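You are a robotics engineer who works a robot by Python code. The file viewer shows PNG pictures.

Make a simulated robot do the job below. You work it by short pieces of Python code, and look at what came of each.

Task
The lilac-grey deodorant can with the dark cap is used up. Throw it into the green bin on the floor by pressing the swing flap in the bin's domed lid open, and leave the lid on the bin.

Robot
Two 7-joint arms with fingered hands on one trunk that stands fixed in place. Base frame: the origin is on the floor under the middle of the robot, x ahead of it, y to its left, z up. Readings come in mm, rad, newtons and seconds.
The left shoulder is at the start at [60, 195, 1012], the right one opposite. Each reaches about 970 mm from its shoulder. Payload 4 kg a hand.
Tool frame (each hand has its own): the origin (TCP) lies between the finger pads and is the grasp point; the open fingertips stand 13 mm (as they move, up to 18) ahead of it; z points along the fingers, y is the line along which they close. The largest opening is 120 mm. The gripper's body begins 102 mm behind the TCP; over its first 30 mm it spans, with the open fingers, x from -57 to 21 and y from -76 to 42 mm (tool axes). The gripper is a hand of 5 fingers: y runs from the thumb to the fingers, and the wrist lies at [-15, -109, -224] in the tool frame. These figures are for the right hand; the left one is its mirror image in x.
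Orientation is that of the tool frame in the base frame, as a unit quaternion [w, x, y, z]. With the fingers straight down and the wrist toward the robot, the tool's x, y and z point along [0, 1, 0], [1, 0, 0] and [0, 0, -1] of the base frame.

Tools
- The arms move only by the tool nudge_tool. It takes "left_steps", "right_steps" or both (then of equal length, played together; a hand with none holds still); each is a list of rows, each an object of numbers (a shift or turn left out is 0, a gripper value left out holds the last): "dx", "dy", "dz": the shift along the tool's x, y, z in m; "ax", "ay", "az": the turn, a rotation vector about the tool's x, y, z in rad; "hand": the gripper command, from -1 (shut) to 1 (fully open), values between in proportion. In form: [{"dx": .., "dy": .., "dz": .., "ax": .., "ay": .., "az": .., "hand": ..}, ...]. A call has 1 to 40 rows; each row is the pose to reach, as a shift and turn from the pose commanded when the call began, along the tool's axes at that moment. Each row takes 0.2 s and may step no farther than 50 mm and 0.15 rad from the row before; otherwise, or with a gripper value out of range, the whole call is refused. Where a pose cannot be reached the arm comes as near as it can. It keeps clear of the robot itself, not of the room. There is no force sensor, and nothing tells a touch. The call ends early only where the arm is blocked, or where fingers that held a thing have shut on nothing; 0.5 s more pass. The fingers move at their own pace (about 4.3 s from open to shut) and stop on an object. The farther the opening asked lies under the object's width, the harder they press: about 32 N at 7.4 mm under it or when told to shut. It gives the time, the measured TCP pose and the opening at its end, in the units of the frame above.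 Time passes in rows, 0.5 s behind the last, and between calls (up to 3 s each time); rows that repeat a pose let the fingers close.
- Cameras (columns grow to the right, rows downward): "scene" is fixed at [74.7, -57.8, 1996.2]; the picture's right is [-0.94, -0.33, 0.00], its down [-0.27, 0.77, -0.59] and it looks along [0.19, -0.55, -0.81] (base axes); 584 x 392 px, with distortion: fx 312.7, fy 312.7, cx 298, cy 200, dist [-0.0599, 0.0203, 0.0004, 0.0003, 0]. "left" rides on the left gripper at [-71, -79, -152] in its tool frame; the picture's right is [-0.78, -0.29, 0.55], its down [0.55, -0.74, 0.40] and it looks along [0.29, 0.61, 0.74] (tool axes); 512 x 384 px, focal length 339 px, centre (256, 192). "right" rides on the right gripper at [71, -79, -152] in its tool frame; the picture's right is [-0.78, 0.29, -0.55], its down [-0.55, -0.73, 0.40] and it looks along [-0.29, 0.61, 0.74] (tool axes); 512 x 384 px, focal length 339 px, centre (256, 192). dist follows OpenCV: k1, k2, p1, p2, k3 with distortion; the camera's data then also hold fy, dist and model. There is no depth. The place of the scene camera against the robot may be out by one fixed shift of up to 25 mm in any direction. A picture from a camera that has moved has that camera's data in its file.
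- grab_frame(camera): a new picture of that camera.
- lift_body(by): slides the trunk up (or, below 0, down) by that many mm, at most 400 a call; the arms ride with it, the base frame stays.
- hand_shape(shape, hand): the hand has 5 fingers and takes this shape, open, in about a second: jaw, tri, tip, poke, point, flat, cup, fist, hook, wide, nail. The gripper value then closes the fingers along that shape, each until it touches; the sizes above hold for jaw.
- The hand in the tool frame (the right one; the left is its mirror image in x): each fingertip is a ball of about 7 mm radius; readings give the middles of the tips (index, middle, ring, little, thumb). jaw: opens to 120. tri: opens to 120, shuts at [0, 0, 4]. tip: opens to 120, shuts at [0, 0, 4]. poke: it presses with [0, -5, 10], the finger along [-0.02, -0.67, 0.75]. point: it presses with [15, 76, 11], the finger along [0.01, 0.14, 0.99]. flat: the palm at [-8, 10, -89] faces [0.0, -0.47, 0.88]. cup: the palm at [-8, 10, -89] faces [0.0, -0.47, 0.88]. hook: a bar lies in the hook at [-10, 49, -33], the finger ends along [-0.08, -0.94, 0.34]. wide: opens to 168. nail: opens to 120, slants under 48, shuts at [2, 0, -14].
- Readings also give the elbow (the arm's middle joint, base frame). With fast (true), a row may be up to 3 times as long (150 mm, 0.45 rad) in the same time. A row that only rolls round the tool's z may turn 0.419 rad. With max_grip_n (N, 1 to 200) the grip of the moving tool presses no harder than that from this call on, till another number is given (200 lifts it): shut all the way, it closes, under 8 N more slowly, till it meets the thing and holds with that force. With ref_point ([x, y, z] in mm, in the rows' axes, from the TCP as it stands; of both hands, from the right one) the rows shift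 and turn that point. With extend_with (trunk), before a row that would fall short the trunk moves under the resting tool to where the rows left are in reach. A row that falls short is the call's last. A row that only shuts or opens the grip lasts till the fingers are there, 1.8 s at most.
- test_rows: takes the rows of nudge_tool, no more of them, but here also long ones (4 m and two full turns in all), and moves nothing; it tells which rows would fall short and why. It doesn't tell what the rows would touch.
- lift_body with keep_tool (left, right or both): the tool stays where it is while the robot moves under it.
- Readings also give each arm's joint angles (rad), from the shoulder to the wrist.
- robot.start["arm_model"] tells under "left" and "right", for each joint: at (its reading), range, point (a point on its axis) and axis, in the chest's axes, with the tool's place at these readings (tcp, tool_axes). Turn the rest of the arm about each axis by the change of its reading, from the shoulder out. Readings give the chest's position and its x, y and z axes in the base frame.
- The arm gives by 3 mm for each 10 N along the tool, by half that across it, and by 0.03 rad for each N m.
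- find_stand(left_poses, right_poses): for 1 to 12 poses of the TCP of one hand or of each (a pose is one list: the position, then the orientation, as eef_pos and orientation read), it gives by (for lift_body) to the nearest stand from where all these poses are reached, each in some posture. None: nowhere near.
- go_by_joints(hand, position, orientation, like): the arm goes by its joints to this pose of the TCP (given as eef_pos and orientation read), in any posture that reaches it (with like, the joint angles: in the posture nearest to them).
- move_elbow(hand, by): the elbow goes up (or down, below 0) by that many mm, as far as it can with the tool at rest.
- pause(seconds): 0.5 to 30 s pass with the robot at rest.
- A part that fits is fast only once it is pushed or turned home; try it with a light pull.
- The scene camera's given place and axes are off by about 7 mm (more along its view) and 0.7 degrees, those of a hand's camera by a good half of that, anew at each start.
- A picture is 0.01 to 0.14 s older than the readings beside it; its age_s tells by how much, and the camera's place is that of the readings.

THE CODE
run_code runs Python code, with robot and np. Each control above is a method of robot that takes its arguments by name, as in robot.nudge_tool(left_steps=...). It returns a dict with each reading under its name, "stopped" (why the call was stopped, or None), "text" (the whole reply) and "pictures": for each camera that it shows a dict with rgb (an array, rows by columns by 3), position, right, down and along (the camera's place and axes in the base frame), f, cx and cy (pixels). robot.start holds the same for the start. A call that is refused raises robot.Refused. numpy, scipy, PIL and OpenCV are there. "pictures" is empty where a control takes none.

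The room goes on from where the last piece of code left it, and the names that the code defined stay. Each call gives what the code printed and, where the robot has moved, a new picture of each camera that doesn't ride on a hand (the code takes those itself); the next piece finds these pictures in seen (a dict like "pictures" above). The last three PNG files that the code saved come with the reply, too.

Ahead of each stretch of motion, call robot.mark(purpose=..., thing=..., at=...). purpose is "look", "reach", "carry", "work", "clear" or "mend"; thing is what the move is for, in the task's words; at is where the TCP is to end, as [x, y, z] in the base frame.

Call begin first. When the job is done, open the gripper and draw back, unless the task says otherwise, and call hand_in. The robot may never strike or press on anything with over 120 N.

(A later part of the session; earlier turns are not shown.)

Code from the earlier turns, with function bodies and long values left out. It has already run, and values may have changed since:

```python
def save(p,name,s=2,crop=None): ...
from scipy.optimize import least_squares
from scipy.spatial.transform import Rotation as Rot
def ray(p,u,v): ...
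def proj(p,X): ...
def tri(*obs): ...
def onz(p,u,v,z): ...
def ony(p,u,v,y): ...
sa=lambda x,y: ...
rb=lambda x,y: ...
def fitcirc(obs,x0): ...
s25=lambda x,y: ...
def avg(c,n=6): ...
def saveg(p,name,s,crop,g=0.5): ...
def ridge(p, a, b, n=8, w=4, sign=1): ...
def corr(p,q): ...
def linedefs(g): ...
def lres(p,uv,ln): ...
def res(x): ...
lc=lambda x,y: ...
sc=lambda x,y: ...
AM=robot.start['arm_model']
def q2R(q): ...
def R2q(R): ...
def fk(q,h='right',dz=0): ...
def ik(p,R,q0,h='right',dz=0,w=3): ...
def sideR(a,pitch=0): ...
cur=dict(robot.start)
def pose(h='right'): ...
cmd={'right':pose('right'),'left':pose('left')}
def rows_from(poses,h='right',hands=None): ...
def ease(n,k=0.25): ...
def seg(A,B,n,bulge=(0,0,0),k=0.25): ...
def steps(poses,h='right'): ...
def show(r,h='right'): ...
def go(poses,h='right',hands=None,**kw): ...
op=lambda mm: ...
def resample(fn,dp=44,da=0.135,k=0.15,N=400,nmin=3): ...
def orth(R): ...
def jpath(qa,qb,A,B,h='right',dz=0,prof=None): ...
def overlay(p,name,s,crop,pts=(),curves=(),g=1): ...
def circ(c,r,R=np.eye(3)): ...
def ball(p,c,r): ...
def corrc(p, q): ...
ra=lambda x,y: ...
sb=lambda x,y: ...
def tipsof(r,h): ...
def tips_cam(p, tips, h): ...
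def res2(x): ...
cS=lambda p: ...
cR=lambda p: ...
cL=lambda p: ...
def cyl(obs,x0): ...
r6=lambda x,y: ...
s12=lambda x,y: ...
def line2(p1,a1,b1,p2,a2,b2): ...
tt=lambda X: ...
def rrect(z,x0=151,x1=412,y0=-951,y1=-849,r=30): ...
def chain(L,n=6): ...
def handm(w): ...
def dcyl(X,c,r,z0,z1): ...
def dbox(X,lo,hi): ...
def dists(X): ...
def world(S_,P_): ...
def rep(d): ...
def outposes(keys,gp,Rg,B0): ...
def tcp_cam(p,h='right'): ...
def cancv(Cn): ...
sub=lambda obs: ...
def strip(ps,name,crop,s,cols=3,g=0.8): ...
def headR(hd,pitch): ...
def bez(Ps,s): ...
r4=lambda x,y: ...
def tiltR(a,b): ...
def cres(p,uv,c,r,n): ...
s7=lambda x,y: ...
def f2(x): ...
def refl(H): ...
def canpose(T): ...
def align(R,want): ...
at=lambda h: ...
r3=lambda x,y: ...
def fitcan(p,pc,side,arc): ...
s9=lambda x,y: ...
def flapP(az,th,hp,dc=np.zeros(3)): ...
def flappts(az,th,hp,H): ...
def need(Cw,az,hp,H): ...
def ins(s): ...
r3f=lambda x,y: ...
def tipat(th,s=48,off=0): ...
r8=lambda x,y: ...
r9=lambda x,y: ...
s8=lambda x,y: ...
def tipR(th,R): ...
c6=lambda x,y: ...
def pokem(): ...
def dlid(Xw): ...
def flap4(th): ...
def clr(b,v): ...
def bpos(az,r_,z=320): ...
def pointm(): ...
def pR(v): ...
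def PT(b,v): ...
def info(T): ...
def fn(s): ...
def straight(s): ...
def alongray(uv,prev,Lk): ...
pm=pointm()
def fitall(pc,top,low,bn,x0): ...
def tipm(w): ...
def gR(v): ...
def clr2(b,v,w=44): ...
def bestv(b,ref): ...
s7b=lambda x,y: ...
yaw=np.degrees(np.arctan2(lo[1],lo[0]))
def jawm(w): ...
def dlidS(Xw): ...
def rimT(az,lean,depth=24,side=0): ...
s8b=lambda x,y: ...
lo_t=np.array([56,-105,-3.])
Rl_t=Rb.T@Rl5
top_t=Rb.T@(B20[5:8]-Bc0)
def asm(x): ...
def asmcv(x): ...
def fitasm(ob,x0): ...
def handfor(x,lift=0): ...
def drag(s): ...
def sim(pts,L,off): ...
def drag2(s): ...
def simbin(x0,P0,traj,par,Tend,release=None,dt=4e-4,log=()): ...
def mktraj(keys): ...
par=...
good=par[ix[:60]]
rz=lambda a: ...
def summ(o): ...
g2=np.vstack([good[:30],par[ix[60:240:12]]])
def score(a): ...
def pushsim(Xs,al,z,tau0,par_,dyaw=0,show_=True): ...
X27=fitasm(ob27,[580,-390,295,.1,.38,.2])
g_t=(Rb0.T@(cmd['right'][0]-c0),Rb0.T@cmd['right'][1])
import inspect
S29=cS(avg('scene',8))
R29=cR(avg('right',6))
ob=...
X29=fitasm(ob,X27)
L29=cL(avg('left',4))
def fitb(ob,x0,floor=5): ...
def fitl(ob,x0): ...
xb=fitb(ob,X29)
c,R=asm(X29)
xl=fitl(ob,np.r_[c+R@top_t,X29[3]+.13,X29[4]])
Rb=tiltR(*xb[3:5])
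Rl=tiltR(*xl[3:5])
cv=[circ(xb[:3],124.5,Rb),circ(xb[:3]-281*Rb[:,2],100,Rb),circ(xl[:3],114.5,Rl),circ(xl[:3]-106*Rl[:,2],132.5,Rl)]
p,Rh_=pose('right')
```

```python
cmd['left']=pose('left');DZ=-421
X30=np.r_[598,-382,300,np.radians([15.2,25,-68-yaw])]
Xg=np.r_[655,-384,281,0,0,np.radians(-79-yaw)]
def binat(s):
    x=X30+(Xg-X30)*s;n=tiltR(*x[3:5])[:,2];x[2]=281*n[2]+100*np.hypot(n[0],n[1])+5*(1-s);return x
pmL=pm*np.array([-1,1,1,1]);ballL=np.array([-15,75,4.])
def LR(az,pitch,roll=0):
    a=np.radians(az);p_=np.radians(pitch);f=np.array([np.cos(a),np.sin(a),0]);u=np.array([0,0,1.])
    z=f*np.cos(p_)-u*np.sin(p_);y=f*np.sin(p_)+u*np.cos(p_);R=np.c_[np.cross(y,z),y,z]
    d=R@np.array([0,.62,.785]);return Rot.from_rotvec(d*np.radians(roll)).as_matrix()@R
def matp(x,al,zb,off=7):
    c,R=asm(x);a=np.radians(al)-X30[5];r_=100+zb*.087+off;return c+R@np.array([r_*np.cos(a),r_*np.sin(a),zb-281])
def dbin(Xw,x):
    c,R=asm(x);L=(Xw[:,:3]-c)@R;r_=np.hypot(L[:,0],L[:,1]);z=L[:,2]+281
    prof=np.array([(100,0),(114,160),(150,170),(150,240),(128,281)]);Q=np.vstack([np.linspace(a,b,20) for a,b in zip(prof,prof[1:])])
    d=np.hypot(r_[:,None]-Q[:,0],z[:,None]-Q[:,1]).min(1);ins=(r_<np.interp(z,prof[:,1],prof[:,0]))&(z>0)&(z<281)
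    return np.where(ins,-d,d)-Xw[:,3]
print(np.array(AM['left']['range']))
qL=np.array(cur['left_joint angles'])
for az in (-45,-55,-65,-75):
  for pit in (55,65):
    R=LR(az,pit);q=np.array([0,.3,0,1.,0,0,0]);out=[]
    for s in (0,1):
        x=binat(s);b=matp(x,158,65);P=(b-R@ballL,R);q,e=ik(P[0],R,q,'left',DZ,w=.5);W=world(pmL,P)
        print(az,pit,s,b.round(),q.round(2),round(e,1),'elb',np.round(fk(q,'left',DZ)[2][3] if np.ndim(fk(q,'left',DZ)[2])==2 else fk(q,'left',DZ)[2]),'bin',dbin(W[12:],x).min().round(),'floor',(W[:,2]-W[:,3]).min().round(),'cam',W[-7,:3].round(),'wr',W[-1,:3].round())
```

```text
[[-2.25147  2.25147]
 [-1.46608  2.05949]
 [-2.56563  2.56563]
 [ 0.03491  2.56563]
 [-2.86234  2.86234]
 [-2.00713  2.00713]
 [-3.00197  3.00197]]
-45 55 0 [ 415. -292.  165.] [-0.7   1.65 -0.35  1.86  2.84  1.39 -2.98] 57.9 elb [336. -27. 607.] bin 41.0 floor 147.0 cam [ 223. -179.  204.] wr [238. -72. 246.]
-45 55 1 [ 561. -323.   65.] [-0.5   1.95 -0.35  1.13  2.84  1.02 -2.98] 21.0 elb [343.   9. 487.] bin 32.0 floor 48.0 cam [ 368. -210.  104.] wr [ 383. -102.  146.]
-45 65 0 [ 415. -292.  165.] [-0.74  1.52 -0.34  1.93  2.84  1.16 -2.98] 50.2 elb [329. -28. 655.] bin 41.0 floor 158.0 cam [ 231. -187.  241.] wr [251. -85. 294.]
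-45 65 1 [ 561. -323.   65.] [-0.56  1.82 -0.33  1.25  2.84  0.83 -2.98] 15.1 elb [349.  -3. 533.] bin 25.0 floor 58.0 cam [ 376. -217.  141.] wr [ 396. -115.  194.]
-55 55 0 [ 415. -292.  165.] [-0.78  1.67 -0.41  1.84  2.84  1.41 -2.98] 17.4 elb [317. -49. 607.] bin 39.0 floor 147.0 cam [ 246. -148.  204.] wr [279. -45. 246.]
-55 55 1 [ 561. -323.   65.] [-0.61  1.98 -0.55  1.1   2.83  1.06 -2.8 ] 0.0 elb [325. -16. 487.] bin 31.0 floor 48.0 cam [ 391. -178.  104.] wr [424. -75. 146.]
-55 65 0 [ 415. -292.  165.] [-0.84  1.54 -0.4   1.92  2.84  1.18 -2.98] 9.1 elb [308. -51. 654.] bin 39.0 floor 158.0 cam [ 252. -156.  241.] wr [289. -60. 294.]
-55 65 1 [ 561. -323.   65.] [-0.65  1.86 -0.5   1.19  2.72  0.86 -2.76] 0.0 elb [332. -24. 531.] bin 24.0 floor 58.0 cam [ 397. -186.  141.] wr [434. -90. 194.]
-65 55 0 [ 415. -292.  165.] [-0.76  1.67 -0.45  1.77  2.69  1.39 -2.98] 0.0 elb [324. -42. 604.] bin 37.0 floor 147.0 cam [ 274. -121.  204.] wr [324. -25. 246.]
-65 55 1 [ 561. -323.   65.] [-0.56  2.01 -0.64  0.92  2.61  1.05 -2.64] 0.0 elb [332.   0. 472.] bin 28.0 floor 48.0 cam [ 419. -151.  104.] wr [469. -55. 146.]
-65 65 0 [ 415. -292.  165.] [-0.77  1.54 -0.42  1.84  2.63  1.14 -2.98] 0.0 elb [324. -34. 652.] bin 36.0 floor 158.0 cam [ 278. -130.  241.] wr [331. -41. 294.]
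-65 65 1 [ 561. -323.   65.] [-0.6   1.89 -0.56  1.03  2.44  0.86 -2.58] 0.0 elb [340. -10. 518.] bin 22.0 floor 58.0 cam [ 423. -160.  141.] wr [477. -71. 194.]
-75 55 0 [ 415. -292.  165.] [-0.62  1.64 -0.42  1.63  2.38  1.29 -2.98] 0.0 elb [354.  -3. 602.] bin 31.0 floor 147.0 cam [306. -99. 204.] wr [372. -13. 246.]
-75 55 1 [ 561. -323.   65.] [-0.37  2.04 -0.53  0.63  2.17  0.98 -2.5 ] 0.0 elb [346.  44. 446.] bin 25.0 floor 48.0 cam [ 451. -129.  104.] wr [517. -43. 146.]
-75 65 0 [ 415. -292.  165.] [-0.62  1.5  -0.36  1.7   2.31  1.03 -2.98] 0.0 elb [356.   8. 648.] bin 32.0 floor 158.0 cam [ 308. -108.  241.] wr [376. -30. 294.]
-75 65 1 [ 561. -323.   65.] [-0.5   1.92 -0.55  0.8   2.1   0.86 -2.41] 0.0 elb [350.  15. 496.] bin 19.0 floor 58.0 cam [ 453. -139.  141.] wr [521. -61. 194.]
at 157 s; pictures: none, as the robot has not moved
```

```python
RL0=LR(-66,68);RL1=LR(-60,63)
def Lat(s,off=7):
    R=Rot.from_rotvec(Rot.from_matrix(RL1@RL0.T).as_rotvec()*s).as_matrix()@RL0
    return matp(binat(s),158,65,off)-R@ballL,R
b0=matp(X30,158,65);bpre=b0+np.array([-25,70,-5]);Lpre=(bpre-RL0@ballL,RL0)
qpre,e=ik(*Lpre,np.array([-.7,1.3,-.1,1.7,-.5,-1.0,.3]),'left',DZ,w=1);print(qpre.round(2),e,fk(qpre,'left',DZ)[2],bpre.round())
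for s in np.linspace(0,1,9):
    p,R,el=fk(qL+(qpre-qL)*s,'left',DZ);W=world(pmL,(p,R));print(round(s,2),p.round(),'tip',W[0,:3].round(),'cam',W[-7,:3].round(),'wr',W[-1,:3].round(),'bin',dbin(W,X30).min().round(),np.round(el))
# right hand
P0,Rh0=pose('right');c,R=asm(X30);gl=R.T@(P0-c);print('pinch in bin',gl.round(),np.degrees(np.arctan2(gl[1],gl[0])+X30[5]))
for s in (0,.25,.5,.75,1):
    x=binat(s);c,R=asm(x);O4=c+R@top_t;Rl4=R@Rl_t;p=c+R@gl
    Re=handfor(Xg)[1];Rh_=Rot.from_rotvec(Rot.from_matrix(Re@Rh0.T).as_rotvec()*s).as_matrix()@Rh0
    W=world(jawm(12),(p,Rh_));d=dlidS(W);q,e=ik(p,Rh_,np.array(cur['right_joint angles']),'right',DZ)
    rad=(R@(gl*[1,1,0]));yb=R.T@Rh_[:,1]
    print(s,p.round(),'lid',d.min().round(),d.argmin(),'wall',(870-W[:,0]-W[:,3]).min().round(),q.round(2),round(e,1),'y az-rad',np.degrees(np.arctan2(yb[1],yb[0])-np.arctan2(gl[1],gl[0])).round(),'y el',np.degrees(np.arcsin(yb[2])).round())
print(Re.round(2),len(jawm(12)))
```

```text
[-0.81  1.52 -0.22  2.17 -0.32 -1.3  -0.14] 0.0041204898684152206 [[ 60.48936    137.77486    435.30288   ]
 [ 60.4826611  194.77147108 591.39081706]
 [133.39388698 124.92310635 622.79312185]
 [310.71570847 -46.42323291 660.15308965]
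 [310.96584581 -51.00449371 540.93089958]
 [313.91254434  23.32631538 303.18732001]
 [338.30003483 -31.50098221 267.17335142]] [ 390. -222.  161.]
0.0 [ 415.   -4. 1014.] tip [ 490.  -19. 1010.] cam [ 336.  -75. 1166.] wr [ 306.   11. 1238.] bin 699.0 [[  60.  138.  435.]
 [  60.  195.  591.]
 [  84.  187.  694.]
 [ 152.  133.  928.]
 [ 187.   97. 1036.]
 [ 306.   11. 1237.]
 [ 348.   11. 1182.]]
0.12 [ 503. -129.  930.] tip [ 572. -164.  931.] cam [ 390. -190. 1063.] wr [ 375. -106. 1143.] bin 581.0 [[  60.  138.  435.]
 [  60.  195.  591.]
 [  92.  176.  691.]
 [ 178.   98.  911.]
 [ 227.   32.  998.]
 [ 375. -106. 1143.]
 [ 423. -113. 1091.]]
0.25 [ 561. -236.  805.] tip [ 616. -289.  806.] cam [ 427. -270.  929.] wr [ 432. -191. 1014.] bin 448.0 [[  60.  138.  435.]
 [  60.  195.  591.]
 [  99.  165.  685.]
 [ 203.   65.  889.]
 [ 264.  -21.  943.]
 [ 432. -191. 1014.]
 [ 479. -207.  964.]]
0.38 [ 582. -311.  654.] tip [ 622. -376.  654.] cam [ 444. -312.  779.] wr [ 469. -237.  865.] bin 312.0 [[  60.  138.  435.]
 [  60.  195.  591.]
 [ 106.  156.  678.]
 [ 227.   36.  861.]
 [ 295.  -61.  877.]
 [ 470. -238.  864.]
 [ 510. -265.  814.]]
0.5 [ 569. -346.  498.] tip [ 595. -418.  500.] cam [ 440. -314.  628.] wr [ 483. -244.  709.] bin 171.0 [[  60.  138.  435.]
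 [  60.  195.  591.]
 [ 113.  147.  670.]
 [ 250.   11.  828.]
 [ 317.  -85.  805.]
 [ 483. -244.  709.]
 [ 515. -280.  658.]]
0.62 [ 531. -341.  358.] tip [ 547. -415.  364.] cam [ 414. -282.  490.] wr [ 471. -212.  563.] bin 31.0 [[  60.  138.  435.]
 [  60.  195.  591.]
 [ 120.  140.  660.]
 [ 270.  -10.  790.]
 [ 329.  -94.  730.]
 [ 471. -213.  563.]
 [ 495. -257.  514.]]
0.75 [ 479. -301.  247.] tip [ 491. -376.  259.] cam [ 372. -223.  376.] wr [ 435. -150.  441.] bin -67.0 [[  60.  138.  435.]
 [  60.  195.  591.]
 [ 125.  134.  648.]
 [ 287.  -27.  750.]
 [ 332.  -90.  659.]
 [ 435. -151.  440.]
 [ 455. -201.  395.]]
0.88 [ 425. -235.  172.] tip [ 437. -308.  191.] cam [ 317. -146.  294.] wr [380. -68. 352.] bin -14.0 [[  60.  138.  435.]
 [  60.  195.  591.]
 [ 130.  129.  636.]
 [ 301.  -39.  706.]
 [ 325.  -74.  595.]
 [ 380.  -68.  352.]
 [ 400. -122.  311.]]
1.0 [ 375. -151.  137.] tip [ 390. -222.  161.] cam [257. -61. 248.] wr [314.  24. 303.] bin 52.0 [[ 60. 138. 435.]
 [ 60. 195. 591.]
 [133. 125. 623.]
 [311. -46. 660.]
 [311. -51. 541.]
 [314.  23. 303.]
 [338. -32. 267.]]
pinch in bin [ 83.  80. -25.] 37.89938068327908
0 [ 674. -302.  258.] lid 35.0 72 wall 131.0 [ 0.03  0.91 -0.22  1.49  0.47  0.2  -1.23] 0.0 y az-rad -7.0 y el 9.0
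0.25 [ 696. -310.  262.] lid 32.0 72 wall 112.0 [-0.02  0.95 -0.3   1.43  0.5   0.18 -1.13] 0.0 y az-rad -11.0 y el 9.0
0.5 [ 717. -317.  263.] lid 29.0 72 wall 94.0 [-0.08  1.   -0.39  1.37  0.54  0.17 -1.02] 0.0 y az-rad -14.0 y el 7.0
0.75 [ 738. -325.  261.] lid 27.0 72 wall 77.0 [-0.13  1.08 -0.49  1.29  0.57  0.16 -0.9 ] 0.1 y az-rad -17.0 y el 4.0
1 [ 758. -332.  256.] lid 27.0 72 wall 61.0 [-0.18  1.18 -0.6   1.2   0.6   0.16 -0.74] 0.1 y az-rad -21.0 y el 0.0
[[-0.11  0.99  0.03]
 [ 0.97  0.11 -0.21]
 [-0.22  0.   -0.98]] 127
at 157 s; pictures: none, as the robot has not moved
```

```python
from scipy.optimize import minimize
bpre=b0+np.array([-12,75,0]);Lpre=(bpre-RL0@ballL,RL0)
qpre,e=ik(*Lpre,np.array([-.7,1.3,-.1,1.7,-.5,-1.0,.3]),'left',DZ,w=1);print(qpre.round(2),e,bpre.round())
Rmid=LR(-25,85);qmid,e=ik(np.array([500,-10,520.]),Rmid,(qL+qpre)/2,'left',DZ,w=1);print(qmid.round(2),e)
def f_(q): return np.r_[fk(q,'left',DZ)[0]-[520,0,500],30*(q-(qL+qpre)/2)*[1,1,1,1,5,5,5]]
qmid=least_squares(f_,(qL+qpre)/2).x;print(qmid.round(2))
qc=2*qmid-(qL+qpre)/2
A=cmd['left'];pa,Ra,_=fk(qL,'left',DZ);ea=Rot.from_matrix(orth(Ra).T@A[1]).as_rotvec()
def Lpath(s):
    p,R,_=fk((1-s)**2*qL+2*s*(1-s)*qc+s*s*qpre,'left',DZ);return p+(A[0]-pa)*(1-s),orth(R)@Rot.from_rotvec(ea*(1-s)).as_matrix()
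for s in np.linspace(0,1,11):
    q=(1-s)**2*qL+2*s*(1-s)*qc+s*s*qpre;P=Lpath(s);W=world(pmL,P);print(round(s,2),P[0].round(),'tip',W[0,:3].round(),'cam',W[-7,:3].round(),'wr',W[-1,:3].round(),'bin',dbin(W,X30).min().round(),q.round(2),fk(q,'left',DZ)[2][3].round())
rowsL=resample(Lpath);print(len(rowsL))
r=robot.test_rows(left_steps=rows_from(rowsL+[Lat(s) for s in (0,.25,.5,.75,1)],'left'));print(r['text'])
```

```text
[-0.79  1.5  -0.24  2.16 -0.36 -1.28 -0.12] 0.003921834595743525 [ 403. -217.  166.]
[-0.53  0.2  -0.08  2.4  -1.82  0.25  1.65] 0.06545407489375543
[-0.83  0.4  -0.29  2.11 -0.6   0.36  0.27]
0.0 [ 411.   -9. 1015.] tip [ 486.  -24. 1011.] cam [ 332.  -80. 1167.] wr [ 302.    6. 1239.] bin 699.0 [-1.06  0.48  0.13  0.57 -0.86  1.95  0.66] [152. 133. 928.]
0.1 [479.  -5. 949.] tip [552. -29. 946.] cam [ 383.  -91. 1082.] wr [ 358.  -16. 1167.] bin 635.0 [-1.    0.37  0.01  1.   -0.81  1.64  0.58] [148. 175. 934.]
0.2 [529.   2. 844.] tip [597. -31. 835.] cam [423. -83. 971.] wr [ 412.  -15. 1064.] bin 535.0 [-0.95  0.3  -0.09  1.37 -0.76  1.32  0.51] [146. 200. 935.]
0.3 [550.   7. 722.] tip [611. -36. 707.] cam [441. -66. 853.] wr [447.  -0. 949.] bin 422.0 [-0.9   0.29 -0.18  1.68 -0.7   1.    0.43] [150. 211. 934.]
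0.4 [544.   6. 602.] tip [597. -46. 585.] cam [436. -48. 744.] wr [459.  18. 837.] bin 318.0 [-0.86  0.32 -0.24  1.93 -0.65  0.68  0.35] [162. 208. 931.]
0.5 [521.  -4. 499.] tip [567. -63. 483.] cam [416. -34. 649.] wr [452.  34. 736.] bin 231.0 [-0.83  0.4  -0.29  2.11 -0.6   0.36  0.27] [182. 191. 924.]
0.6 [494. -21. 414.] tip [533. -86. 403.] cam [391. -27. 568.] wr [436.  45. 648.] bin 165.0 [-0.81  0.52 -0.31  2.24 -0.55  0.04  0.19] [211. 161. 910.]
0.7 [471. -45. 344.] tip [ 505. -113.  339.] cam [366. -27. 496.] wr [416.  48. 569.] bin 121.0 [-0.79  0.69 -0.32  2.31 -0.5  -0.29  0.11] [246. 118. 883.]
0.8 [452. -75. 280.] tip [ 480. -146.  284.] cam [342. -34. 424.] wr [395.  44. 492.] bin 78.0 [-0.78  0.91 -0.32  2.32 -0.45 -0.62  0.03] [282.  67. 837.]
0.9 [ 429. -111.  214.] tip [ 451. -183.  228.] cam [314. -46. 345.] wr [369.  35. 407.] bin 65.0 [-0.78  1.18 -0.29  2.27 -0.41 -0.95 -0.05] [309.  11. 765.]
1.0 [ 388. -146.  142.] tip [ 403. -217.  166.] cam [270. -56. 253.] wr [327.  29. 308.] bin 48.0 [-0.79  1.5  -0.24  2.16 -0.36 -1.28 -0.12] [316. -39. 666.]
27
left hand would fall short: row 26, 27, 28, 29, 30, 31, 32 (row 26: the arm would meet the robot's body; short by 5.0 mm and 0.017 rad; another posture of the arm reaches the last pose; with extend_with the robot looks for a place from which the rows are in reach)
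left fingertips at the last pose, as now bent (base frame): [[565.0, -312.0, 59.0], [580.0, -304.0, 59.0], [594.0, -294.0, 64.0], [603.0, -280.0, 80.0], [510.0, -205.0, 1.0]]
at 157 s; pictures: scene
```

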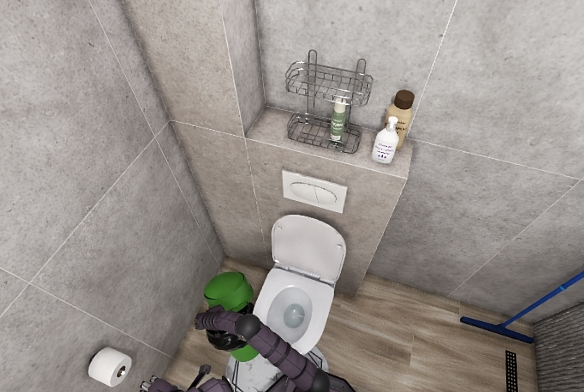

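```python
def mkL(az0,p0,az1,p1,al,zb,back=60,roll=0):
    global RL0,RL1,Lat,Lpre,qpre,qc,rowsL
    RL0=LR(az0,p0,roll);RL1=LR(az1,p1,roll)
    def Lat(s,off=7):
        R=Rot.from_rotvec(Rot.from_matrix(RL1@RL0.T).as_rotvec()*s).as_matrix()@RL0
        return matp(binat(s),al,zb,off)-R@ballL,R
    b0=matp(X30,al,zb);bpre=b0+np.array([-5,back,0]);Lpre=(bpre-RL0@ballL,RL0)
    qpre,e=ik(*Lpre,np.array([-.7,1.3,-.1,1.7,-.5,-1.0,.3]),'left',DZ,w=1)
    def f_(q): return np.r_[fk(q,'left',DZ)[0]-[510,-10,520],30*(q-(qL+qpre)/2)*[1,1,1,1,5,5,5]]
    qc=2*least_squares(f_,(qL+qpre)/2).x-(qL+qpre)/2
    rowsL=resample(Lpath);W=world(pmL,Lpre)
    print((az0,p0,az1,p1,al),len(rowsL),'b0',b0.round(),'cam',W[-7,:3].round(),'wr',W[-1,:3].round(),qpre.round(2),[dbin(world(pmL,Lat(s))[12:],binat(s)).min().round() for s in (0,.5,1)])
    r=robot.test_rows(left_steps=rows_from(rowsL+[Lat(s) for s in (0,.25,.5,.75,1)],'left'));print('   ',r['text'][:200])
for a in [(-75,68,-65,63,152,65),(-82,68,-68,63,150,65),(-88,68,-70,63,148,65),(-82,75,-68,66,150,65)]: mkL(*a)
```

```text
(-75, 68, -65, 63, 152) 26 b0 [ 421. -282.  167.] cam [309. -42. 253.] wr [378.  33. 309.] [-0.72  1.47 -0.31  2.09 -0.62 -1.21 -0.1 ] [np.float64(34.0), np.float64(30.0), np.float64(24.0)]
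    left hand would fall short: row 25, 26, 27, 28, 29, 30, 31 (row 25: the arm would meet the robot's body; short by 4.0 mm and 0.0 rad; another posture of the arm reaches the last pose; with extend_with
(-82, 68, -68, 63, 150) 26 b0 [ 423. -278.  167.] cam [334. -27. 254.] wr [412.  39. 309.] [-0.67  1.46 -0.36  2.04 -0.82 -1.18 -0.07] [np.float64(32.0), np.float64(29.0), np.float64(24.0)]
    every row is in reach
left fingertips at the last pose, as now bent (base frame): [[576.0, -301.0, 59.0], [592.0, -294.0, 59.0], [607.0, -287.0, 64.0], [618.0, -274.0, 80.0], [536.0, -187.0, 1.0]]
(-88, 68, -70, 63, 148) 26 b0 [ 425. -275.  167.] cam [357. -16. 254.] wr [441.  42. 309.] [-0.64  1.46 -0.4   1.98 -0.99 -1.17 -0.03] [np.float64(28.0), np.float64(28.0), np.float64(24.0)]
    every row is in reach
left fingertips at the last pose, as now bent (base frame): [[579.0, -298.0, 59.0], [595.0, -292.0, 59.0], [610.0, -285.0, 64.0], [622.0, -273.0, 80.0], [543.0, -183.0, 1.0]]
(-82, 75, -68, 66, 150) 26 b0 [ 423. -278.  167.] cam [336. -39. 277.] wr [414.  20. 339.] [-0.73  1.39 -0.36  2.07 -0.8  -1.03 -0.02] [np.float64(26.0), np.float64(26.0), np.float64(22.0)]
    every row is in reach
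left fingertips at the last pose, as now bent (base frame): [[576.0, -300.0, 59.0], [592.0, -294.0, 59.0], [607.0, -287.0, 64.0], [618.0, -275.0, 81.0], [535.0, -184.0, 7.0]]
at 157 s; pictures: scene
```

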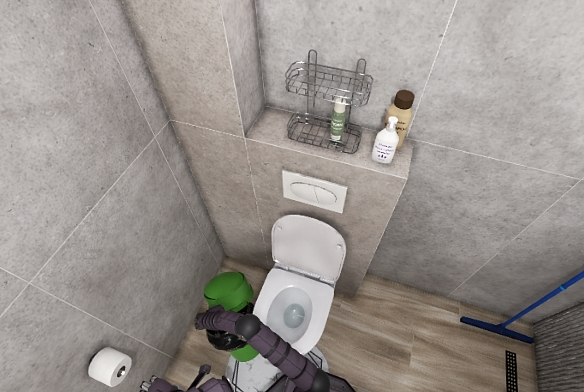

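```python
mkL(-85,70,-68,64,151,65,back=70)
print(dbin(world(pmL,Lpre),X30).min())
robot.mark(purpose='mend',thing='green bin',at=[float(v) for v in Lpre[0].round()])
r=robot.hand_shape(shape='point',hand='left');cur.update(r);print(r['stopped'],pose('left')[0],cur['right_opening'])
r=go(rowsL,'left');print(cur['right_opening'],pose('right')[0],cur['chest position'],cur['left_fingertips'])
L30=cL(avg('left',5));S30=cS(avg('scene',6));R30=cR(avg('right',3))
overlay(L30,'l.png',3,(0,0,512,384),curves=asmcv(X30),g=.7)
overlay(S30,'s.png',8,(185,255,305,392),curves=asmcv(X30),g=.7)
overlay(R30,'r.png',2,(0,0,512,384),curves=asmcv(X30)[:1],g=.6)
```

```text
(-85, 70, -68, 64, 151) 26 b0 [ 422. -280.  167.] cam [343. -18. 260.] wr [425.  43. 318.] [-0.66  1.44 -0.39  2.04 -0.9  -1.14 -0.05] [np.float64(28.0), np.float64(27.0), np.float64(23.0)]
    every row is in reach
left fingertips at the last pose, as now bent (base frame): [[575.0, -302.0, 59.0], [590.0, -296.0, 59.0], [606.0, -288.0, 64.0], [617.0, -276.0, 80.0], [534.0, -187.0, 3.0]]
45.97174895739049
None [ 411.3   -8.7 1015.3] 10.5
stopped None t 165.5
  eef_pos [426.3, -136.1, 142.7]
  orientation [0.175, 0.984, 0.042, 0.007]
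  opening 0.1
  shape point
  fingertips [[-14.9, 75.4, 3.6], [8.8, -11.0, -68.6], [23.7, -13.1, -75.3], [35.9, -12.2, -80.2], [-20.2, 46.0, -30.9]]
  joint angles [-0.56, 1.398, -0.305, 2.032, -0.942, -1.058, -0.113]
  elbow [366.6, 37.9, 673.5]
  chest [-0.9, -2.1, 592.7] [-13.0, 577.0]
  err [ 1.1  1.  -2. ] [-0.003  0.001 -0.002]
8.2 [ 674.2 -302.4  258.8] [-0.9, -2.1, 592.7] [[-14.9, 75.4, 3.6], [8.8, -11.0, -68.6], [23.7, -13.1, -75.3], [35.9, -12.2, -80.2], [-20.2, 46.0, -30.9]]
at 166 s; pictures: scene, l.png, s.png, r.png
```

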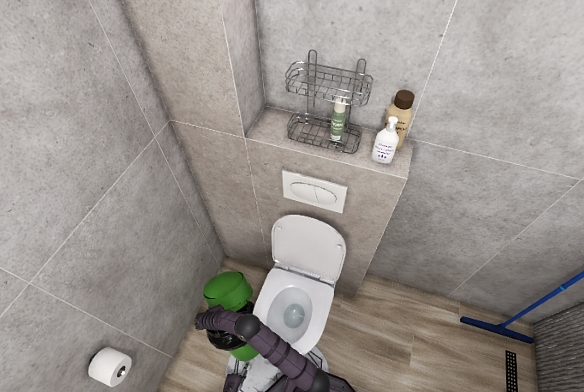

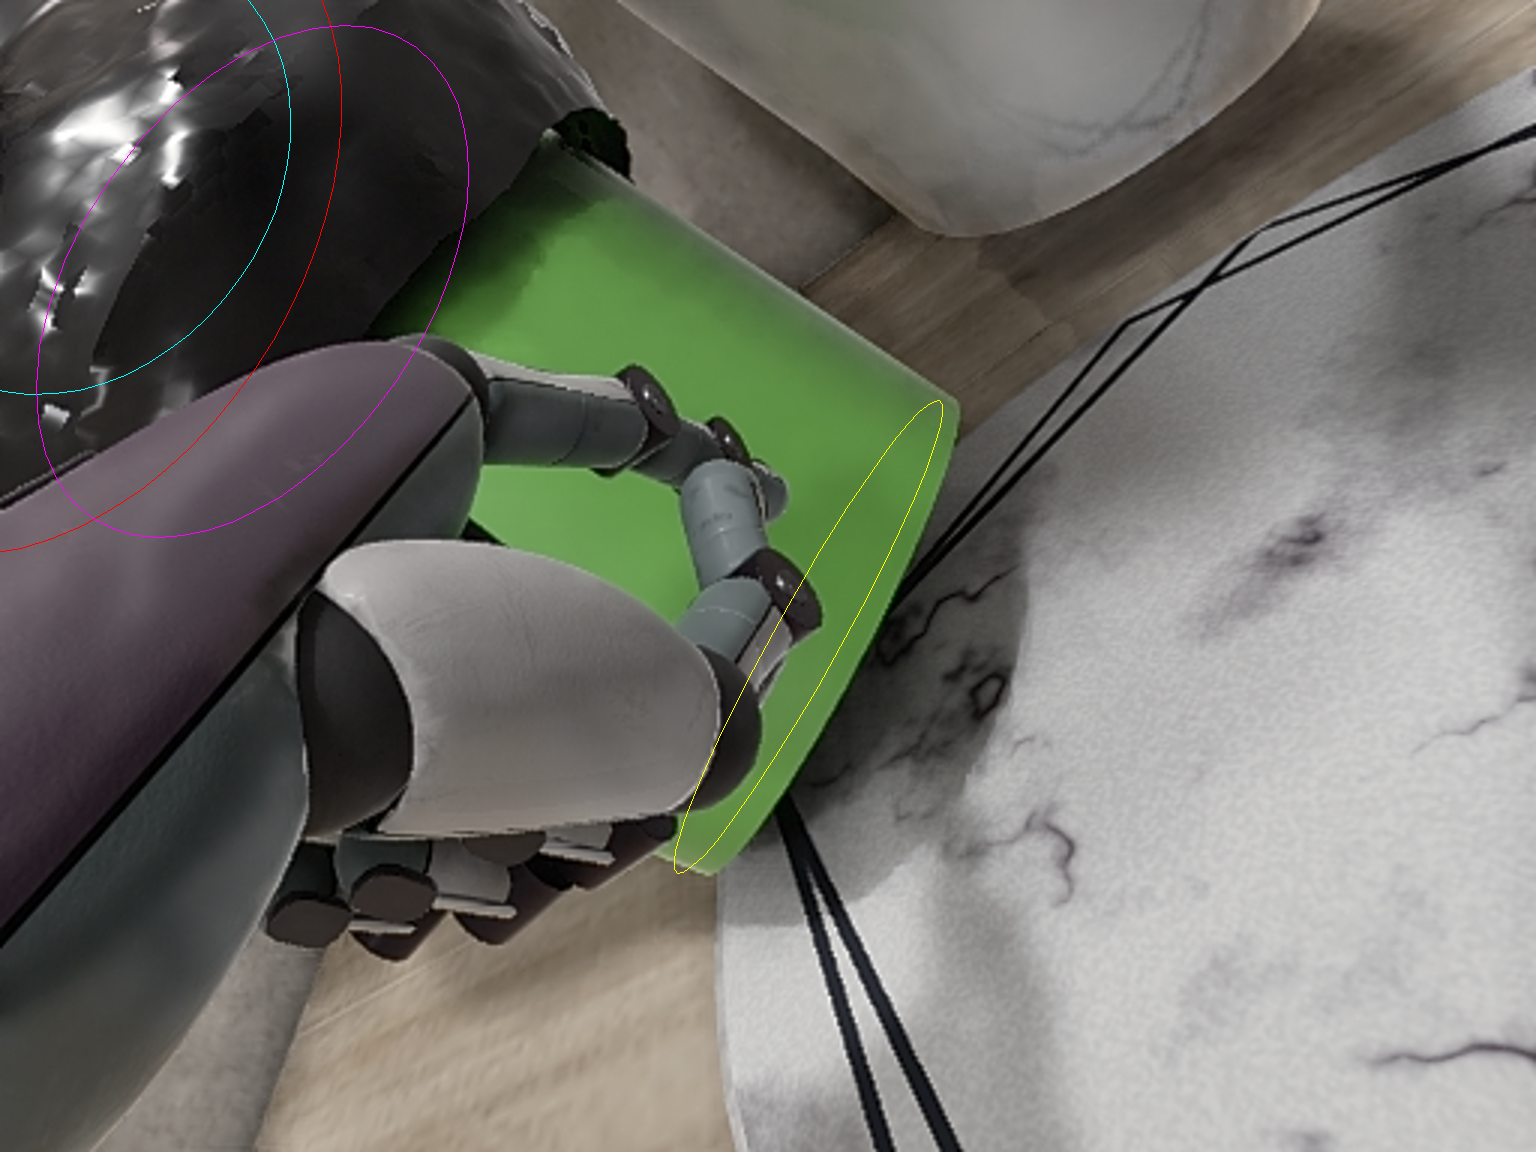

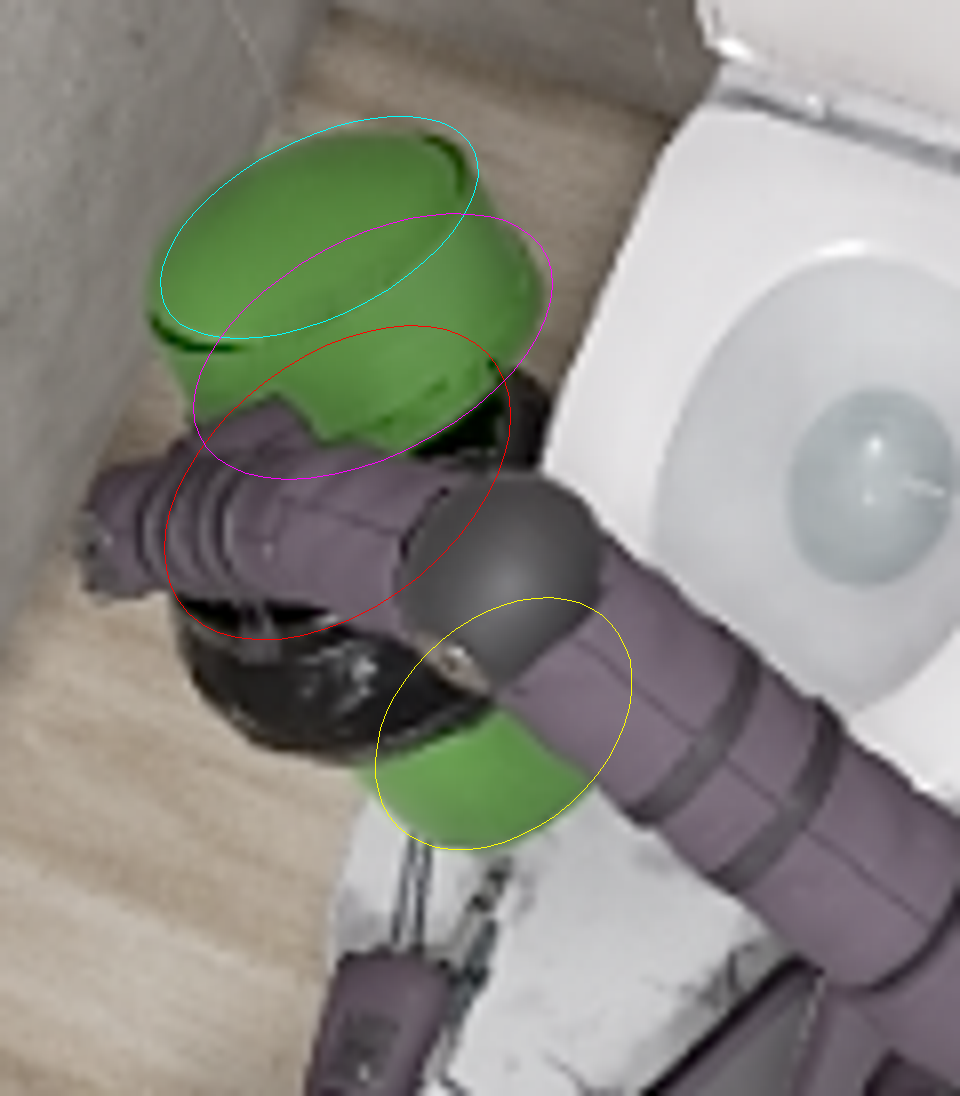

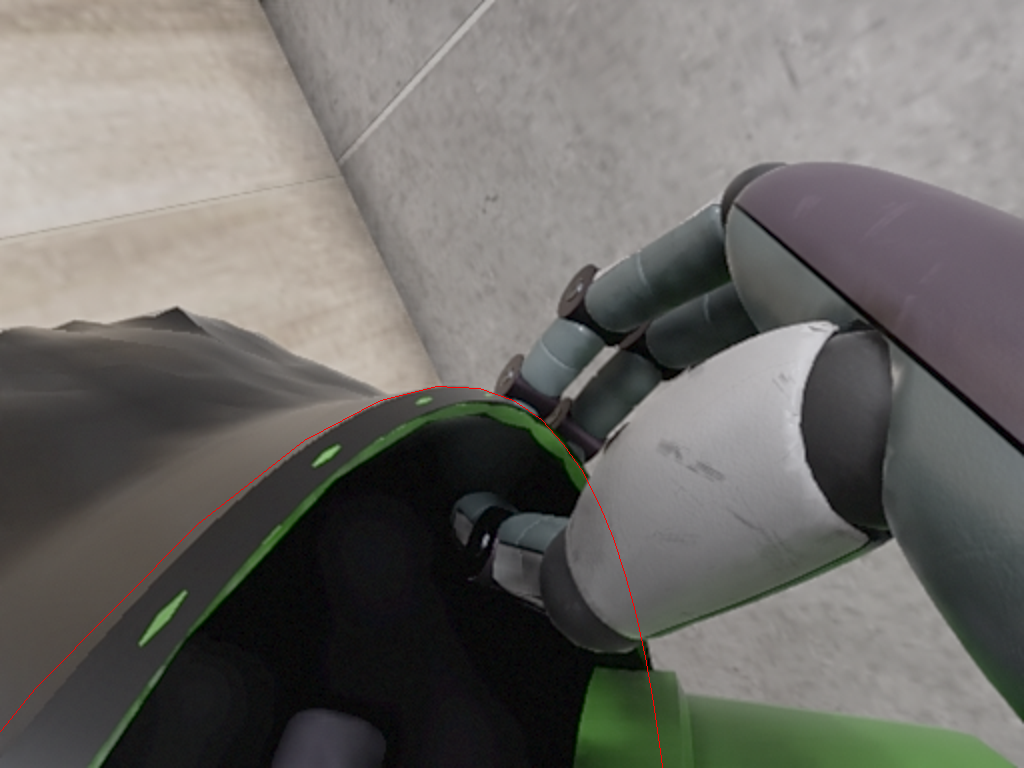

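```python
r2f=lambda x,y:(x/2-.5,y/2-.5)
ob=[(R30,'rim',[r2f(*u) for u in [(97,762),(190,630),(270,535),(335,475),(410,425),(470,408),(530,418),(582,475),(645,660)]],0.7),
(L30,'base',[r3f(*u) for u in []],1),
(S30,'top',[s8b(*u) for u in [(432,140),(463,185),(425,252),(235,348),(157,320)]],1),
(S30,'low',[s8b(*u) for u in [(546,300),(495,398),(420,450)]],1),
(S30,'base',[s8b(*u) for u in [(475,853),(585,785),(400,822)]],.5)]
lp=np.array([r3f(*u) for u in [(958,405),(955,450),(900,592),(800,770),(715,872)]])
def f(x):
    c=x[:3];Rb=tiltR(*x[3:5]);n=Rb[:,2];D={'rim':(c,124.5,n),'base':(c-n*281,100,n)}
    a=np.linspace(0,2*np.pi,1500);C=proj(L30,c-n*281+100*(np.outer(np.cos(a),Rb[:,0])+np.outer(np.sin(a),Rb[:,1])))
    return [cres(p,u,*D[k])*w for p,k,us,w in ob if k in D for u in us]+[np.linalg.norm(C-u,axis=1).min() for u in lp]+[(c[2]-281*n[2]-100*np.hypot(n[0],n[1]))/5]
r=least_squares(f,X30[:5]+[0,0,-4,0,0],x_scale=[1,1,1,.005,.005],diff_step=1e-3);xb=r.x;Rb=tiltR(*xb[3:5]);print(xb[:3].round(),np.degrees(xb[3:]).round(1),(xb[:3]-281*Rb[:,2]).round(),r.fun.round(1))
xl=fitl(ob,xl);Rl=tiltR(*xl[3:5]);lb=Rb.T@(xl[:3]-xb[:3]);print('lid top in bin',lb.round(),np.degrees(np.arctan2(lb[1],lb[0])),(Rb.T@(xl[:3]-106*Rl[:,2]-xb[:3])).round())
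p,Rh_=pose('right')
for t in cur['right_fingertips']:
    b=Rb.T@(p+Rh_@np.array(t)-xb[:3]);print(b.round(),np.hypot(*b[:2]).round())
cv=[circ(xb[:3],124.5,Rb),circ(xb[:3]-281*Rb[:,2],100,Rb)]
overlay(L30,'l.png',2,(0,0,512,384),curves=cv+[circ([314,-237,5],247)],g=.7)
print(cur['time'])
```

```text
[ 594. -386.  296.] [16.1 23.4] [ 483. -310.   49.] [-4.  -2.8 -1.7 -0.8  0.5  1.7  3.4  3.4  3.   1.6 -1.2 -2.   6.2  1.9  4.1  6.   4.4  0.3]
LID top [ 673. -511.  345.] low [ 622. -467.  263.] tilt [25.5 29.7] res [ 0.4 -3.  -1.2 -1.1 -2.4 -1.8  3.9  0.1  0.   0.   0.1]
lid top in bin [  46. -102.  108.] -65.56653562026948 [ 34. -85.   4.]
[109.  88. -28.] 140.0
[113.  72. -19.] 134.0
[117.  64.  -4.] 133.0
[117.  59.  15.] 132.0
[ 94.  76. -27.] 121.0
165.5
at 166 s; pictures: l.png
```

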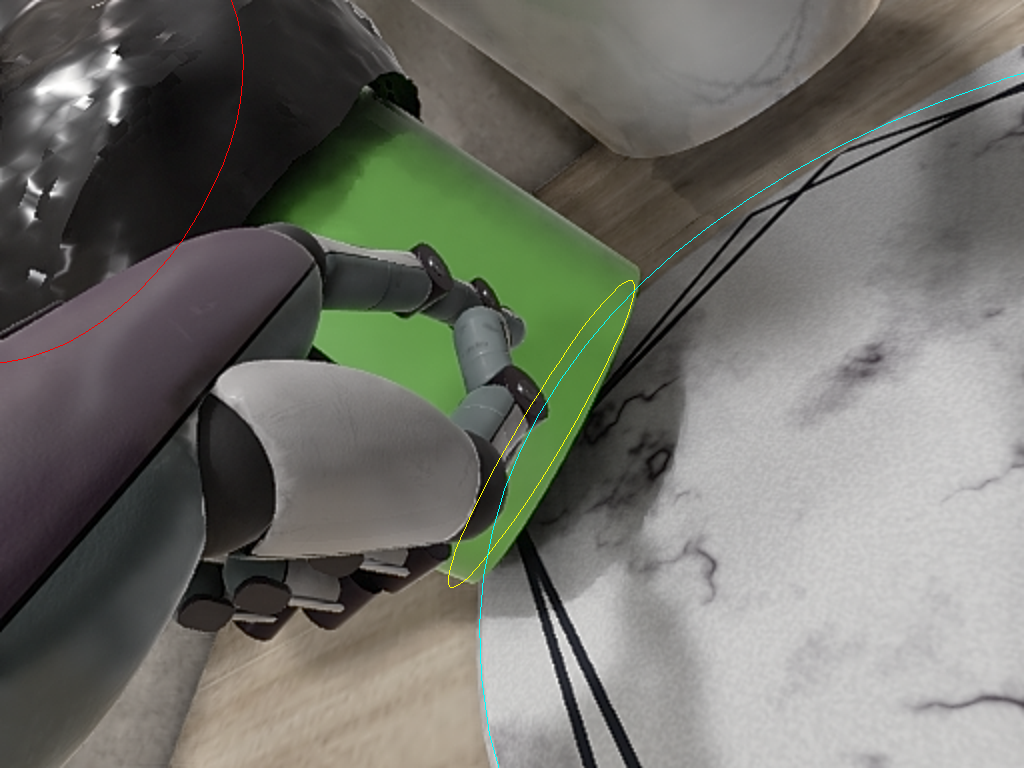

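```python
X30=np.r_[596,-386,297,np.radians([16,24,-63-yaw])]
Xg=np.r_[655,-384,281,0,0,np.radians(-78-yaw)]
def binat(s):
    x=X30+(Xg-X30)*s;n=tiltR(*x[3:5])[:,2];x[2]=281*n[2]+100*np.hypot(n[0],n[1])+2.7*(1-s);return x
print(binat(0))
src=inspect.getsource(simbin).replace('def simbin(x0,P0,traj,par,Tend,','def simbin2(x0,P0,traj,fing,dr,muf,par,Tend,').replace("ft=np.zeros((n,len(pts),3));","ft=np.zeros((n,len(pts),3));ff=np.zeros((n,3));mx=np.zeros((n,2));")
src=src.replace("            Fs+=Fp;M+=","""            B=fing(t)/1000;vB=(fing(t+dt)-fing(t))/1000/dt;rb=B-p;Lb=np.einsum('nji,nj->ni',R,rb)+G;rr=np.hypot(Lb[:,0],Lb[:,1]);pen=.107+dr/1000+.087*(Lb[:,2]+.281)-rr
            nb=np.einsum('nij,nj->ni',R,np.c_[-Lb[:,0]/rr,-Lb[:,1]/rr,np.full(n,.087)]);vr=vB-v-np.cross(w,rb);vn=(vr*nb).sum(1)
            Nf=np.where(pen>0,np.maximum(0,3000*pen+20*vn),0);ff+=3000*vr*dt;ff-=(ff*nb).sum(1)[:,None]*nb;ff*=np.minimum(1,muf*Nf/(np.linalg.norm(ff,axis=1)+1e-9))[:,None]
            Ff=ff+Nf[:,None]*nb;Fs+=Ff;M+=np.cross(rb,Ff);mx=np.maximum(mx,np.c_[np.linalg.norm(Ff,axis=1),np.linalg.norm(Fp,axis=1)])
            Fs+=Fp;M+=""").replace("return out","return out,mx")
exec(src)
P0,Rh0=cmd['right'];c,R=asm(X30);gl=R.T@(P0-c)
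a=np.radians(np.degrees(np.arctan2(gl[1],gl[0])+Xg[5])-8);y=np.array([np.cos(a),np.sin(a),0.02]);y/=np.linalg.norm(y);xh=np.cross(y,[0,0,-1.]);xh/=np.linalg.norm(xh)
Re=Rot.from_rotvec(-y*np.radians(12)).as_matrix()@np.c_[xh,y,np.cross(xh,y)];print(Re.round(2))
def Rat(s):
    c,R=asm(binat(s));return c+R@gl+(X30[2]-binat(0)[2])*(1-s)*np.array([0,0,1]),Rot.from_rotvec(Rot.from_matrix(Re@Rh0.T).as_rotvec()*s).as_matrix()@Rh0
rng=np.random.default_rng(1);dr=rng.uniform(-4,12,len(g2));muf=rng.uniform(.6,1.5,len(g2))
T=2.4;ts=np.linspace(0,T,61);sm=lambda t:(lambda s:s*s*(3-2*s))(np.clip(t/T,0,1))
for al,zb in ((151,65),(151,45),(160,50)):
    Bs=np.array([matp(X30,al,zb,25)]+[matp(binat(sm(t)),al,zb,11) for t in ts]);tt=np.r_[0,ts+.3]
    fing=lambda t:np.array([np.interp(t,tt,Bs[:,i]) for i in range(3)])
    o,mx=simbin2(X30,P0,lambda t:Rat(sm(t-.3)),fing,dr,muf,g2,3.4,release=2.9,log=[1.5,2.85],dt=5e-4)
    print(al,zb,*score(o[-1]),[np.median(k,0).round() for k in o],'F',np.percentile(mx,[50,90],axis=0).round())
print(binat(.5)[:2],Rat(1)[0])
```

```text
[ 596.         -386.          297.08045095    0.27925268    0.41887902   -0.02016937]
[[-0.27  0.96  0.08]
 [ 0.94  0.28 -0.19]
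 [-0.21  0.02 -0.98]]
151 65 upright 0.6 bin [ 21. 202.] lid [ 13. 187.] [array([ 639., -407.,   12.,   22.,  -61.]), array([ 663., -399.,    1.,    7.,  -70.]), array([ 641., -394.,    2.,    0.,  -69.])] F [[36. 12.]
 [72. 23.]]
151 45 upright 0.69 bin [ 18. 185.] lid [ 12. 168.] [array([ 637., -401.,   11.,   18.,  -62.]), array([ 662., -397.,    1.,    4.,  -71.]), array([ 645., -391.,    0.,    0.,  -70.])] F [[27. 10.]
 [48. 19.]]
160 50 upright 0.78 bin [ 14. 149.] lid [ 12. 132.] [array([ 636., -401.,   12.,   18.,  -62.]), array([ 661., -396.,    1.,    3.,  -72.]), array([ 646., -391.,    0.,    0.,  -70.])] F [[38. 10.]
 [84. 20.]]
[ 625.5 -385. ] [ 762.66097593 -334.81025784  256.92353948]
at 166 s; pictures: none, as the robot has not moved
```

```python
import time
def cr(a,b): return np.stack([a[...,1]*b[...,2]-a[...,2]*b[...,1],a[...,2]*b[...,0]-a[...,0]*b[...,2],a[...,0]*b[...,1]-a[...,1]*b[...,0]],-1)
def sim3(x0s,PP,BB,RR,par,dr,muf,hold=0.02,sub=20,rel=None,log=()):
    # PP,BB:(K,n,3) mm at 'hold' s spacing
    n=len(par);m,e,h,mu,tau,mat=par.T;dt=hold/sub
    A=[asm(x) for x in x0s];c=np.array([a[0] for a in A]);R=np.array([a[1] for a in A]);u=lo_t/np.linalg.norm(lo_t);G=np.stack([e*u[0],e*u[1],h-281],1)/1000
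    p=c/1000+np.einsum('nij,nj->ni',R,G);v=np.zeros((n,3));w=np.zeros((n,3));I=(m*0.125**2)[:,None]
    a=np.arange(20)*np.pi/10;pts=np.c_[.101*np.cos(a),.101*np.sin(a),np.full(20,-.281)];loc=pts[None]-G[:,None];pl=np.einsum('nji,nj->ni',R,PP[0]-c)/1000-G
    ft=np.zeros((n,20,3));tq=np.zeros((n,3));ff=np.zeros((n,3));mx=np.zeros((n,2));out=[]
    for k in range(len(PP)-1):
        vh=(PP[k+1]-PP[k])/1000/hold;vB=(BB[k+1]-BB[k])/1000/hold;wh=Rot.from_matrix(RR[k+1]@RR[k].T).as_rotvec()/hold
        for j in range(sub):
            Ph=PP[k]/1000+vh*dt*j;B=BB[k]/1000+vB*dt*j
            r=loc@R.transpose(0,2,1);V=v[:,None]+cr(w[:,None],r);d=-(p[:,None,2]+r[...,2]);N=np.where(d>0,np.maximum(0,6000*d-12*V[...,2]),0)
            ft[...,:2]-=5000*V[...,:2]*dt;ft[...,2]=0;ft*=np.minimum(1,mu[:,None]*N/(np.hypot(ft[...,0],ft[...,1])+1e-9))[...,None];ft[...,2]=N
            Fs=ft.sum(1);Fs[:,2]-=m*9.81;M=cr(r,ft).sum(1)-0.02*w
            if rel is None or k<rel:
                rp=(R@pl[...,None])[...,0];Fp=3000*(Ph-p-rp)+30*(vh-v-cr(w,rp));tq+=8*(wh-w)*dt;tq*=np.minimum(1,tau/(np.linalg.norm(tq,axis=1)+1e-9))[:,None]
                rb=B-p;Lb=(rb[:,None]@R)[:,0]+G;rr=np.hypot(Lb[:,0],Lb[:,1]);pen=.107+dr/1000+.087*(Lb[:,2]+.281)-rr
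                nb=(R@np.c_[-Lb[:,0]/rr,-Lb[:,1]/rr,np.full(n,.087)][...,None])[...,0];vr=vB-v-cr(w,rb);vn=(vr*nb).sum(1)
                Nf=np.where((pen>0)&(Lb[:,2]>-.283),np.maximum(0,3000*pen+20*vn),0);ff+=3000*vr*dt;ff-=(ff*nb).sum(1)[:,None]*nb;ff*=np.minimum(1,muf*Nf/(np.linalg.norm(ff,axis=1)+1e-9))[:,None]
                Ff=ff+Nf[:,None]*nb;mx=np.maximum(mx,np.c_[np.linalg.norm(Ff,axis=1),np.linalg.norm(Fp,axis=1)])
                Fs+=Fp+Ff;M+=cr(rp,Fp)+cr(rb,Ff)+tq+0.03*(wh-w)
            v+=Fs/m[:,None]*dt;w+=M/I*dt;p+=v*dt;R=Rot.from_rotvec(w*dt).as_matrix()@R
        if k in log or k==len(PP)-2:
            cc=(p-np.einsum('nij,nj->ni',R,G))*1000;nn=R[:,:,2];ax=np.cross([0,0,1.],nn);rv=ax/(np.linalg.norm(ax,axis=1)[:,None]+1e-12)*np.arccos(nn[:,2].clip(-1,1))[:,None]
            l=np.einsum('nji,nj->ni',Rot.from_rotvec(rv).as_matrix(),R@lo_t);out.append(np.c_[cc[:,:2],np.degrees(rv[:,:2]),np.degrees(np.arctan2(l[:,1],l[:,0]))])
    return out,mx
SS=np.r_[np.zeros(10),0,ease(80,.2),np.ones(10)];PB=np.array([Rat(s)[0] for s in SS]);RRs=[Rat(s)[1] for s in SS];AS=[asm(binat(s)) for s in SS];CS=np.array([a[0] for a in AS]);RS=np.array([a[1] for a in AS])
def paths(th):
    a=np.radians(th[0])-X30[5];r_=100+th[1]*.087+9+np.r_[np.linspace(14,0,11),np.zeros(90)]
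    B=CS+np.einsum('kij,kj->ki',RS,np.c_[r_*np.cos(a),r_*np.sin(a),np.full(101,th[1]-281)]);b=(4*SS*(1-SS))[:,None];s=SS[:,None]
    return PB+b*th[8:11]+s*th[11:14],B+b*th[2:5]+s*th[5:8]
def evalc(TH,ne,seed):
    rg=np.random.default_rng(seed);pe=g2[rg.choice(len(g2),ne,replace=ne>len(g2))].copy();pe[:,4]*=rg.uniform(.3,1,ne);dr=rg.permutation(np.linspace(-3,9,ne));muf=rg.permutation(np.linspace(.7,1.5,ne))
    PBs=[paths(t) for t in TH];PP=np.repeat(np.stack([a[0] for a in PBs],1),ne,1);BB=np.repeat(np.stack([a[1] for a in PBs],1),ne,1);k=len(TH)
    x0=X30-[0,0,2.7,0,0,0];o,mx=sim3([x0]*(k*ne),PP-[0,0,2.7],BB-[0,0,2.7],RRs,np.tile(pe,(k,1)),np.tile(dr,k),np.tile(muf,k),log=[50]);a=o[-1]
    l=a[:,:2]+119*np.c_[np.cos(np.radians(a[:,4])),np.sin(np.radians(a[:,4]))]
    cost=np.hypot(a[:,2],a[:,3])/3+np.hypot(a[:,0]-655,a[:,1]+385)/20+np.hypot(l[:,0]-676,l[:,1]+502)/20+(mx[:,0]/30)**2+(mx[:,1]/15)**2
    return cost.reshape(k,ne).mean(1),o,mx
mean=np.r_[157,50,np.zeros(12)];sd=np.r_[8,10,np.full(6,8),8,8,3,6,6,3];rg=np.random.default_rng(0)
def cem(it):
    global mean,sd
    for i in range(it):
        t0=time.time();TH=mean+sd*rg.standard_normal((48,14));TH[0]=mean;TH[:,0]=TH[:,0].clip(140,172);TH[:,1]=TH[:,1].clip(38,75)
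        cst,o,mx=evalc(TH,8,int(rg.integers(1e6)));el=TH[np.argsort(cst)[:9]];print(cst[0].round(2),np.sort(cst)[:3].round(2),el.mean(0).round(),round(time.time()-t0));mean=el.mean(0);sd=.6*sd+.4*el.std(0)
cem(6)
cst,o,mx=evalc([mean],40,5);print(cst,[np.percentile(k,[10,50,90],axis=0).round() for k in o],np.percentile(mx,[50,90,100],axis=0).round())
```

```text
10.72 [ 9.54  9.82 10.61] [157.  48.   2.  -4.  -5.   4.  -1.  -2.  -1.   2.   0.  -2.   2.   0.] 2
11.81 [5.07 6.28 7.16] [163.  44.   5.  -4.  -4.   2.  -2.  -2.  -7.   3.   1.  -4.   3.   1.] 2
20.91 [12.17 12.5  13.12] [168.  46.   7.  -6.  -6.   4.  -3.  -7.  -2.   3.   1.  -4.   3.   3.] 2
4.8 [3.11 3.33 3.34] [164.  43.   9.  -1.  -6.   5.  -2. -11.  -3.   4.   2.  -5.   3.   5.] 2
4.69 [4.3  4.47 4.52] [166.  40.   9.  -2.  -8.   7.  -1. -11.  -1.   8.   2.  -7.   2.   5.] 2
8.5 [8.21 8.38 8.42] [166.  39.  11.  -6. -10.   5.   3. -12.  -0.   9.   4.  -6.  -0.   4.] 2
[5.10128273] [array([[ 626., -398.,    7.,    7.,  -66.],
       [ 630., -387.,    8.,    9.,  -63.],
       [ 647., -382.,    9.,   17.,  -53.]]), array([[ 649., -399.,   -0.,   -1.,  -79.],
       [ 651., -387.,   -0.,   -0.,  -77.],
       [ 661., -383.,    2.,    6.,  -65.]])] [[30.  7.]
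 [47. 15.]
 [51. 21.]]
at 166 s; pictures: none, as the robot has not moved
```

```python
def cem(it):
    global mean,sd
    for i in range(it):
        t0=time.time();TH=mean+sd*rg.standard_normal((48,14));TH[0]=mean;TH[:,0]=TH[:,0].clip(140,168);TH[:,1]=TH[:,1].clip(38,75);TH[:,7]=np.maximum(TH[:,7],33-TH[:,1])
        cst,o,mx=evalc(TH,24,int(rg.integers(1e6)));el=TH[np.argsort(cst)[:9]];print(cst[0].round(2),np.sort(cst)[:3].round(2),el.mean(0).round(),round(time.time()-t0));mean=el.mean(0);sd=.7*sd+.3*el.std(0)
sd=np.r_[5,6,np.full(6,6),7,7,3,5,5,3];cem(7)
cst,o,mx=evalc([mean],45,5);print(cst,[np.percentile(k,[10,50,90],axis=0).round() for k in o],np.percentile(mx,[50,90,100],axis=0).round())
PPm,BBm=paths(mean);print(np.c_[PPm,BBm][[0,10,30,50,70,100]].round())
```

```text
5.84 [4.12 4.96 4.97] [168.  40.  14.  -8. -10.   4.   5.  -6.   1.   8.   2.  -7.   2.   5.] 5
6.25 [5.38 5.62 5.72] [168.  40.  13.  -9.  -9.   7.   2.  -4.   3.   9.   2.  -6.   3.   5.] 5
5.96 [5.96 5.97 6.09] [168.  40.  14. -10. -11.   5.   4.  -5.   2.   8.   3.  -5.   1.   6.] 5
11.2 [8.02 8.62 8.98] [167.  40.  13.  -9. -10.   9.   4.  -4.   1.   6.   4.  -8.  -0.   5.] 5
9.51 [9.41 9.51 9.53] [168.  40.  15.  -8. -11.   6.   4.  -5.   2.   5.   4.  -8.   1.   6.] 5
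3.2 [2.82 3.01 3.19] [168.  39.  13.  -8.  -9.   7.   6.  -4.   2.   6.   5.  -7.   2.   7.] 5
9.98 [6.1  6.11 6.41] [168.  39.  17. -11.  -8.   7.   6.  -4.   3.   7.   6.  -5.   2.   7.] 5
[7.92546085] [array([[ 634., -403.,    9.,    7.,  -64.],
       [ 639., -394.,   10.,   10.,  -61.],
       [ 655., -387.,   10.,   15.,  -51.]]), array([[ 650., -400.,   -0.,   -2.,  -79.],
       [ 653., -386.,    1.,   -1.,  -75.],
       [ 666., -379.,    4.,    4.,  -63.]])] [[ 24.   8.]
 [ 38.  12.]
 [211.  75.]]
[[ 674. -302.  259.  387. -302.  142.]
 [ 674. -302.  259.  400. -305.  135.]
 [ 692. -303.  267.  437. -313.  114.]
 [ 720. -310.  273.  493. -324.   80.]
 [ 745. -323.  270.  539. -328.   50.]
 [ 757. -333.  264.  562. -327.   34.]]
at 166 s; pictures: none, as the robot has not moved
```

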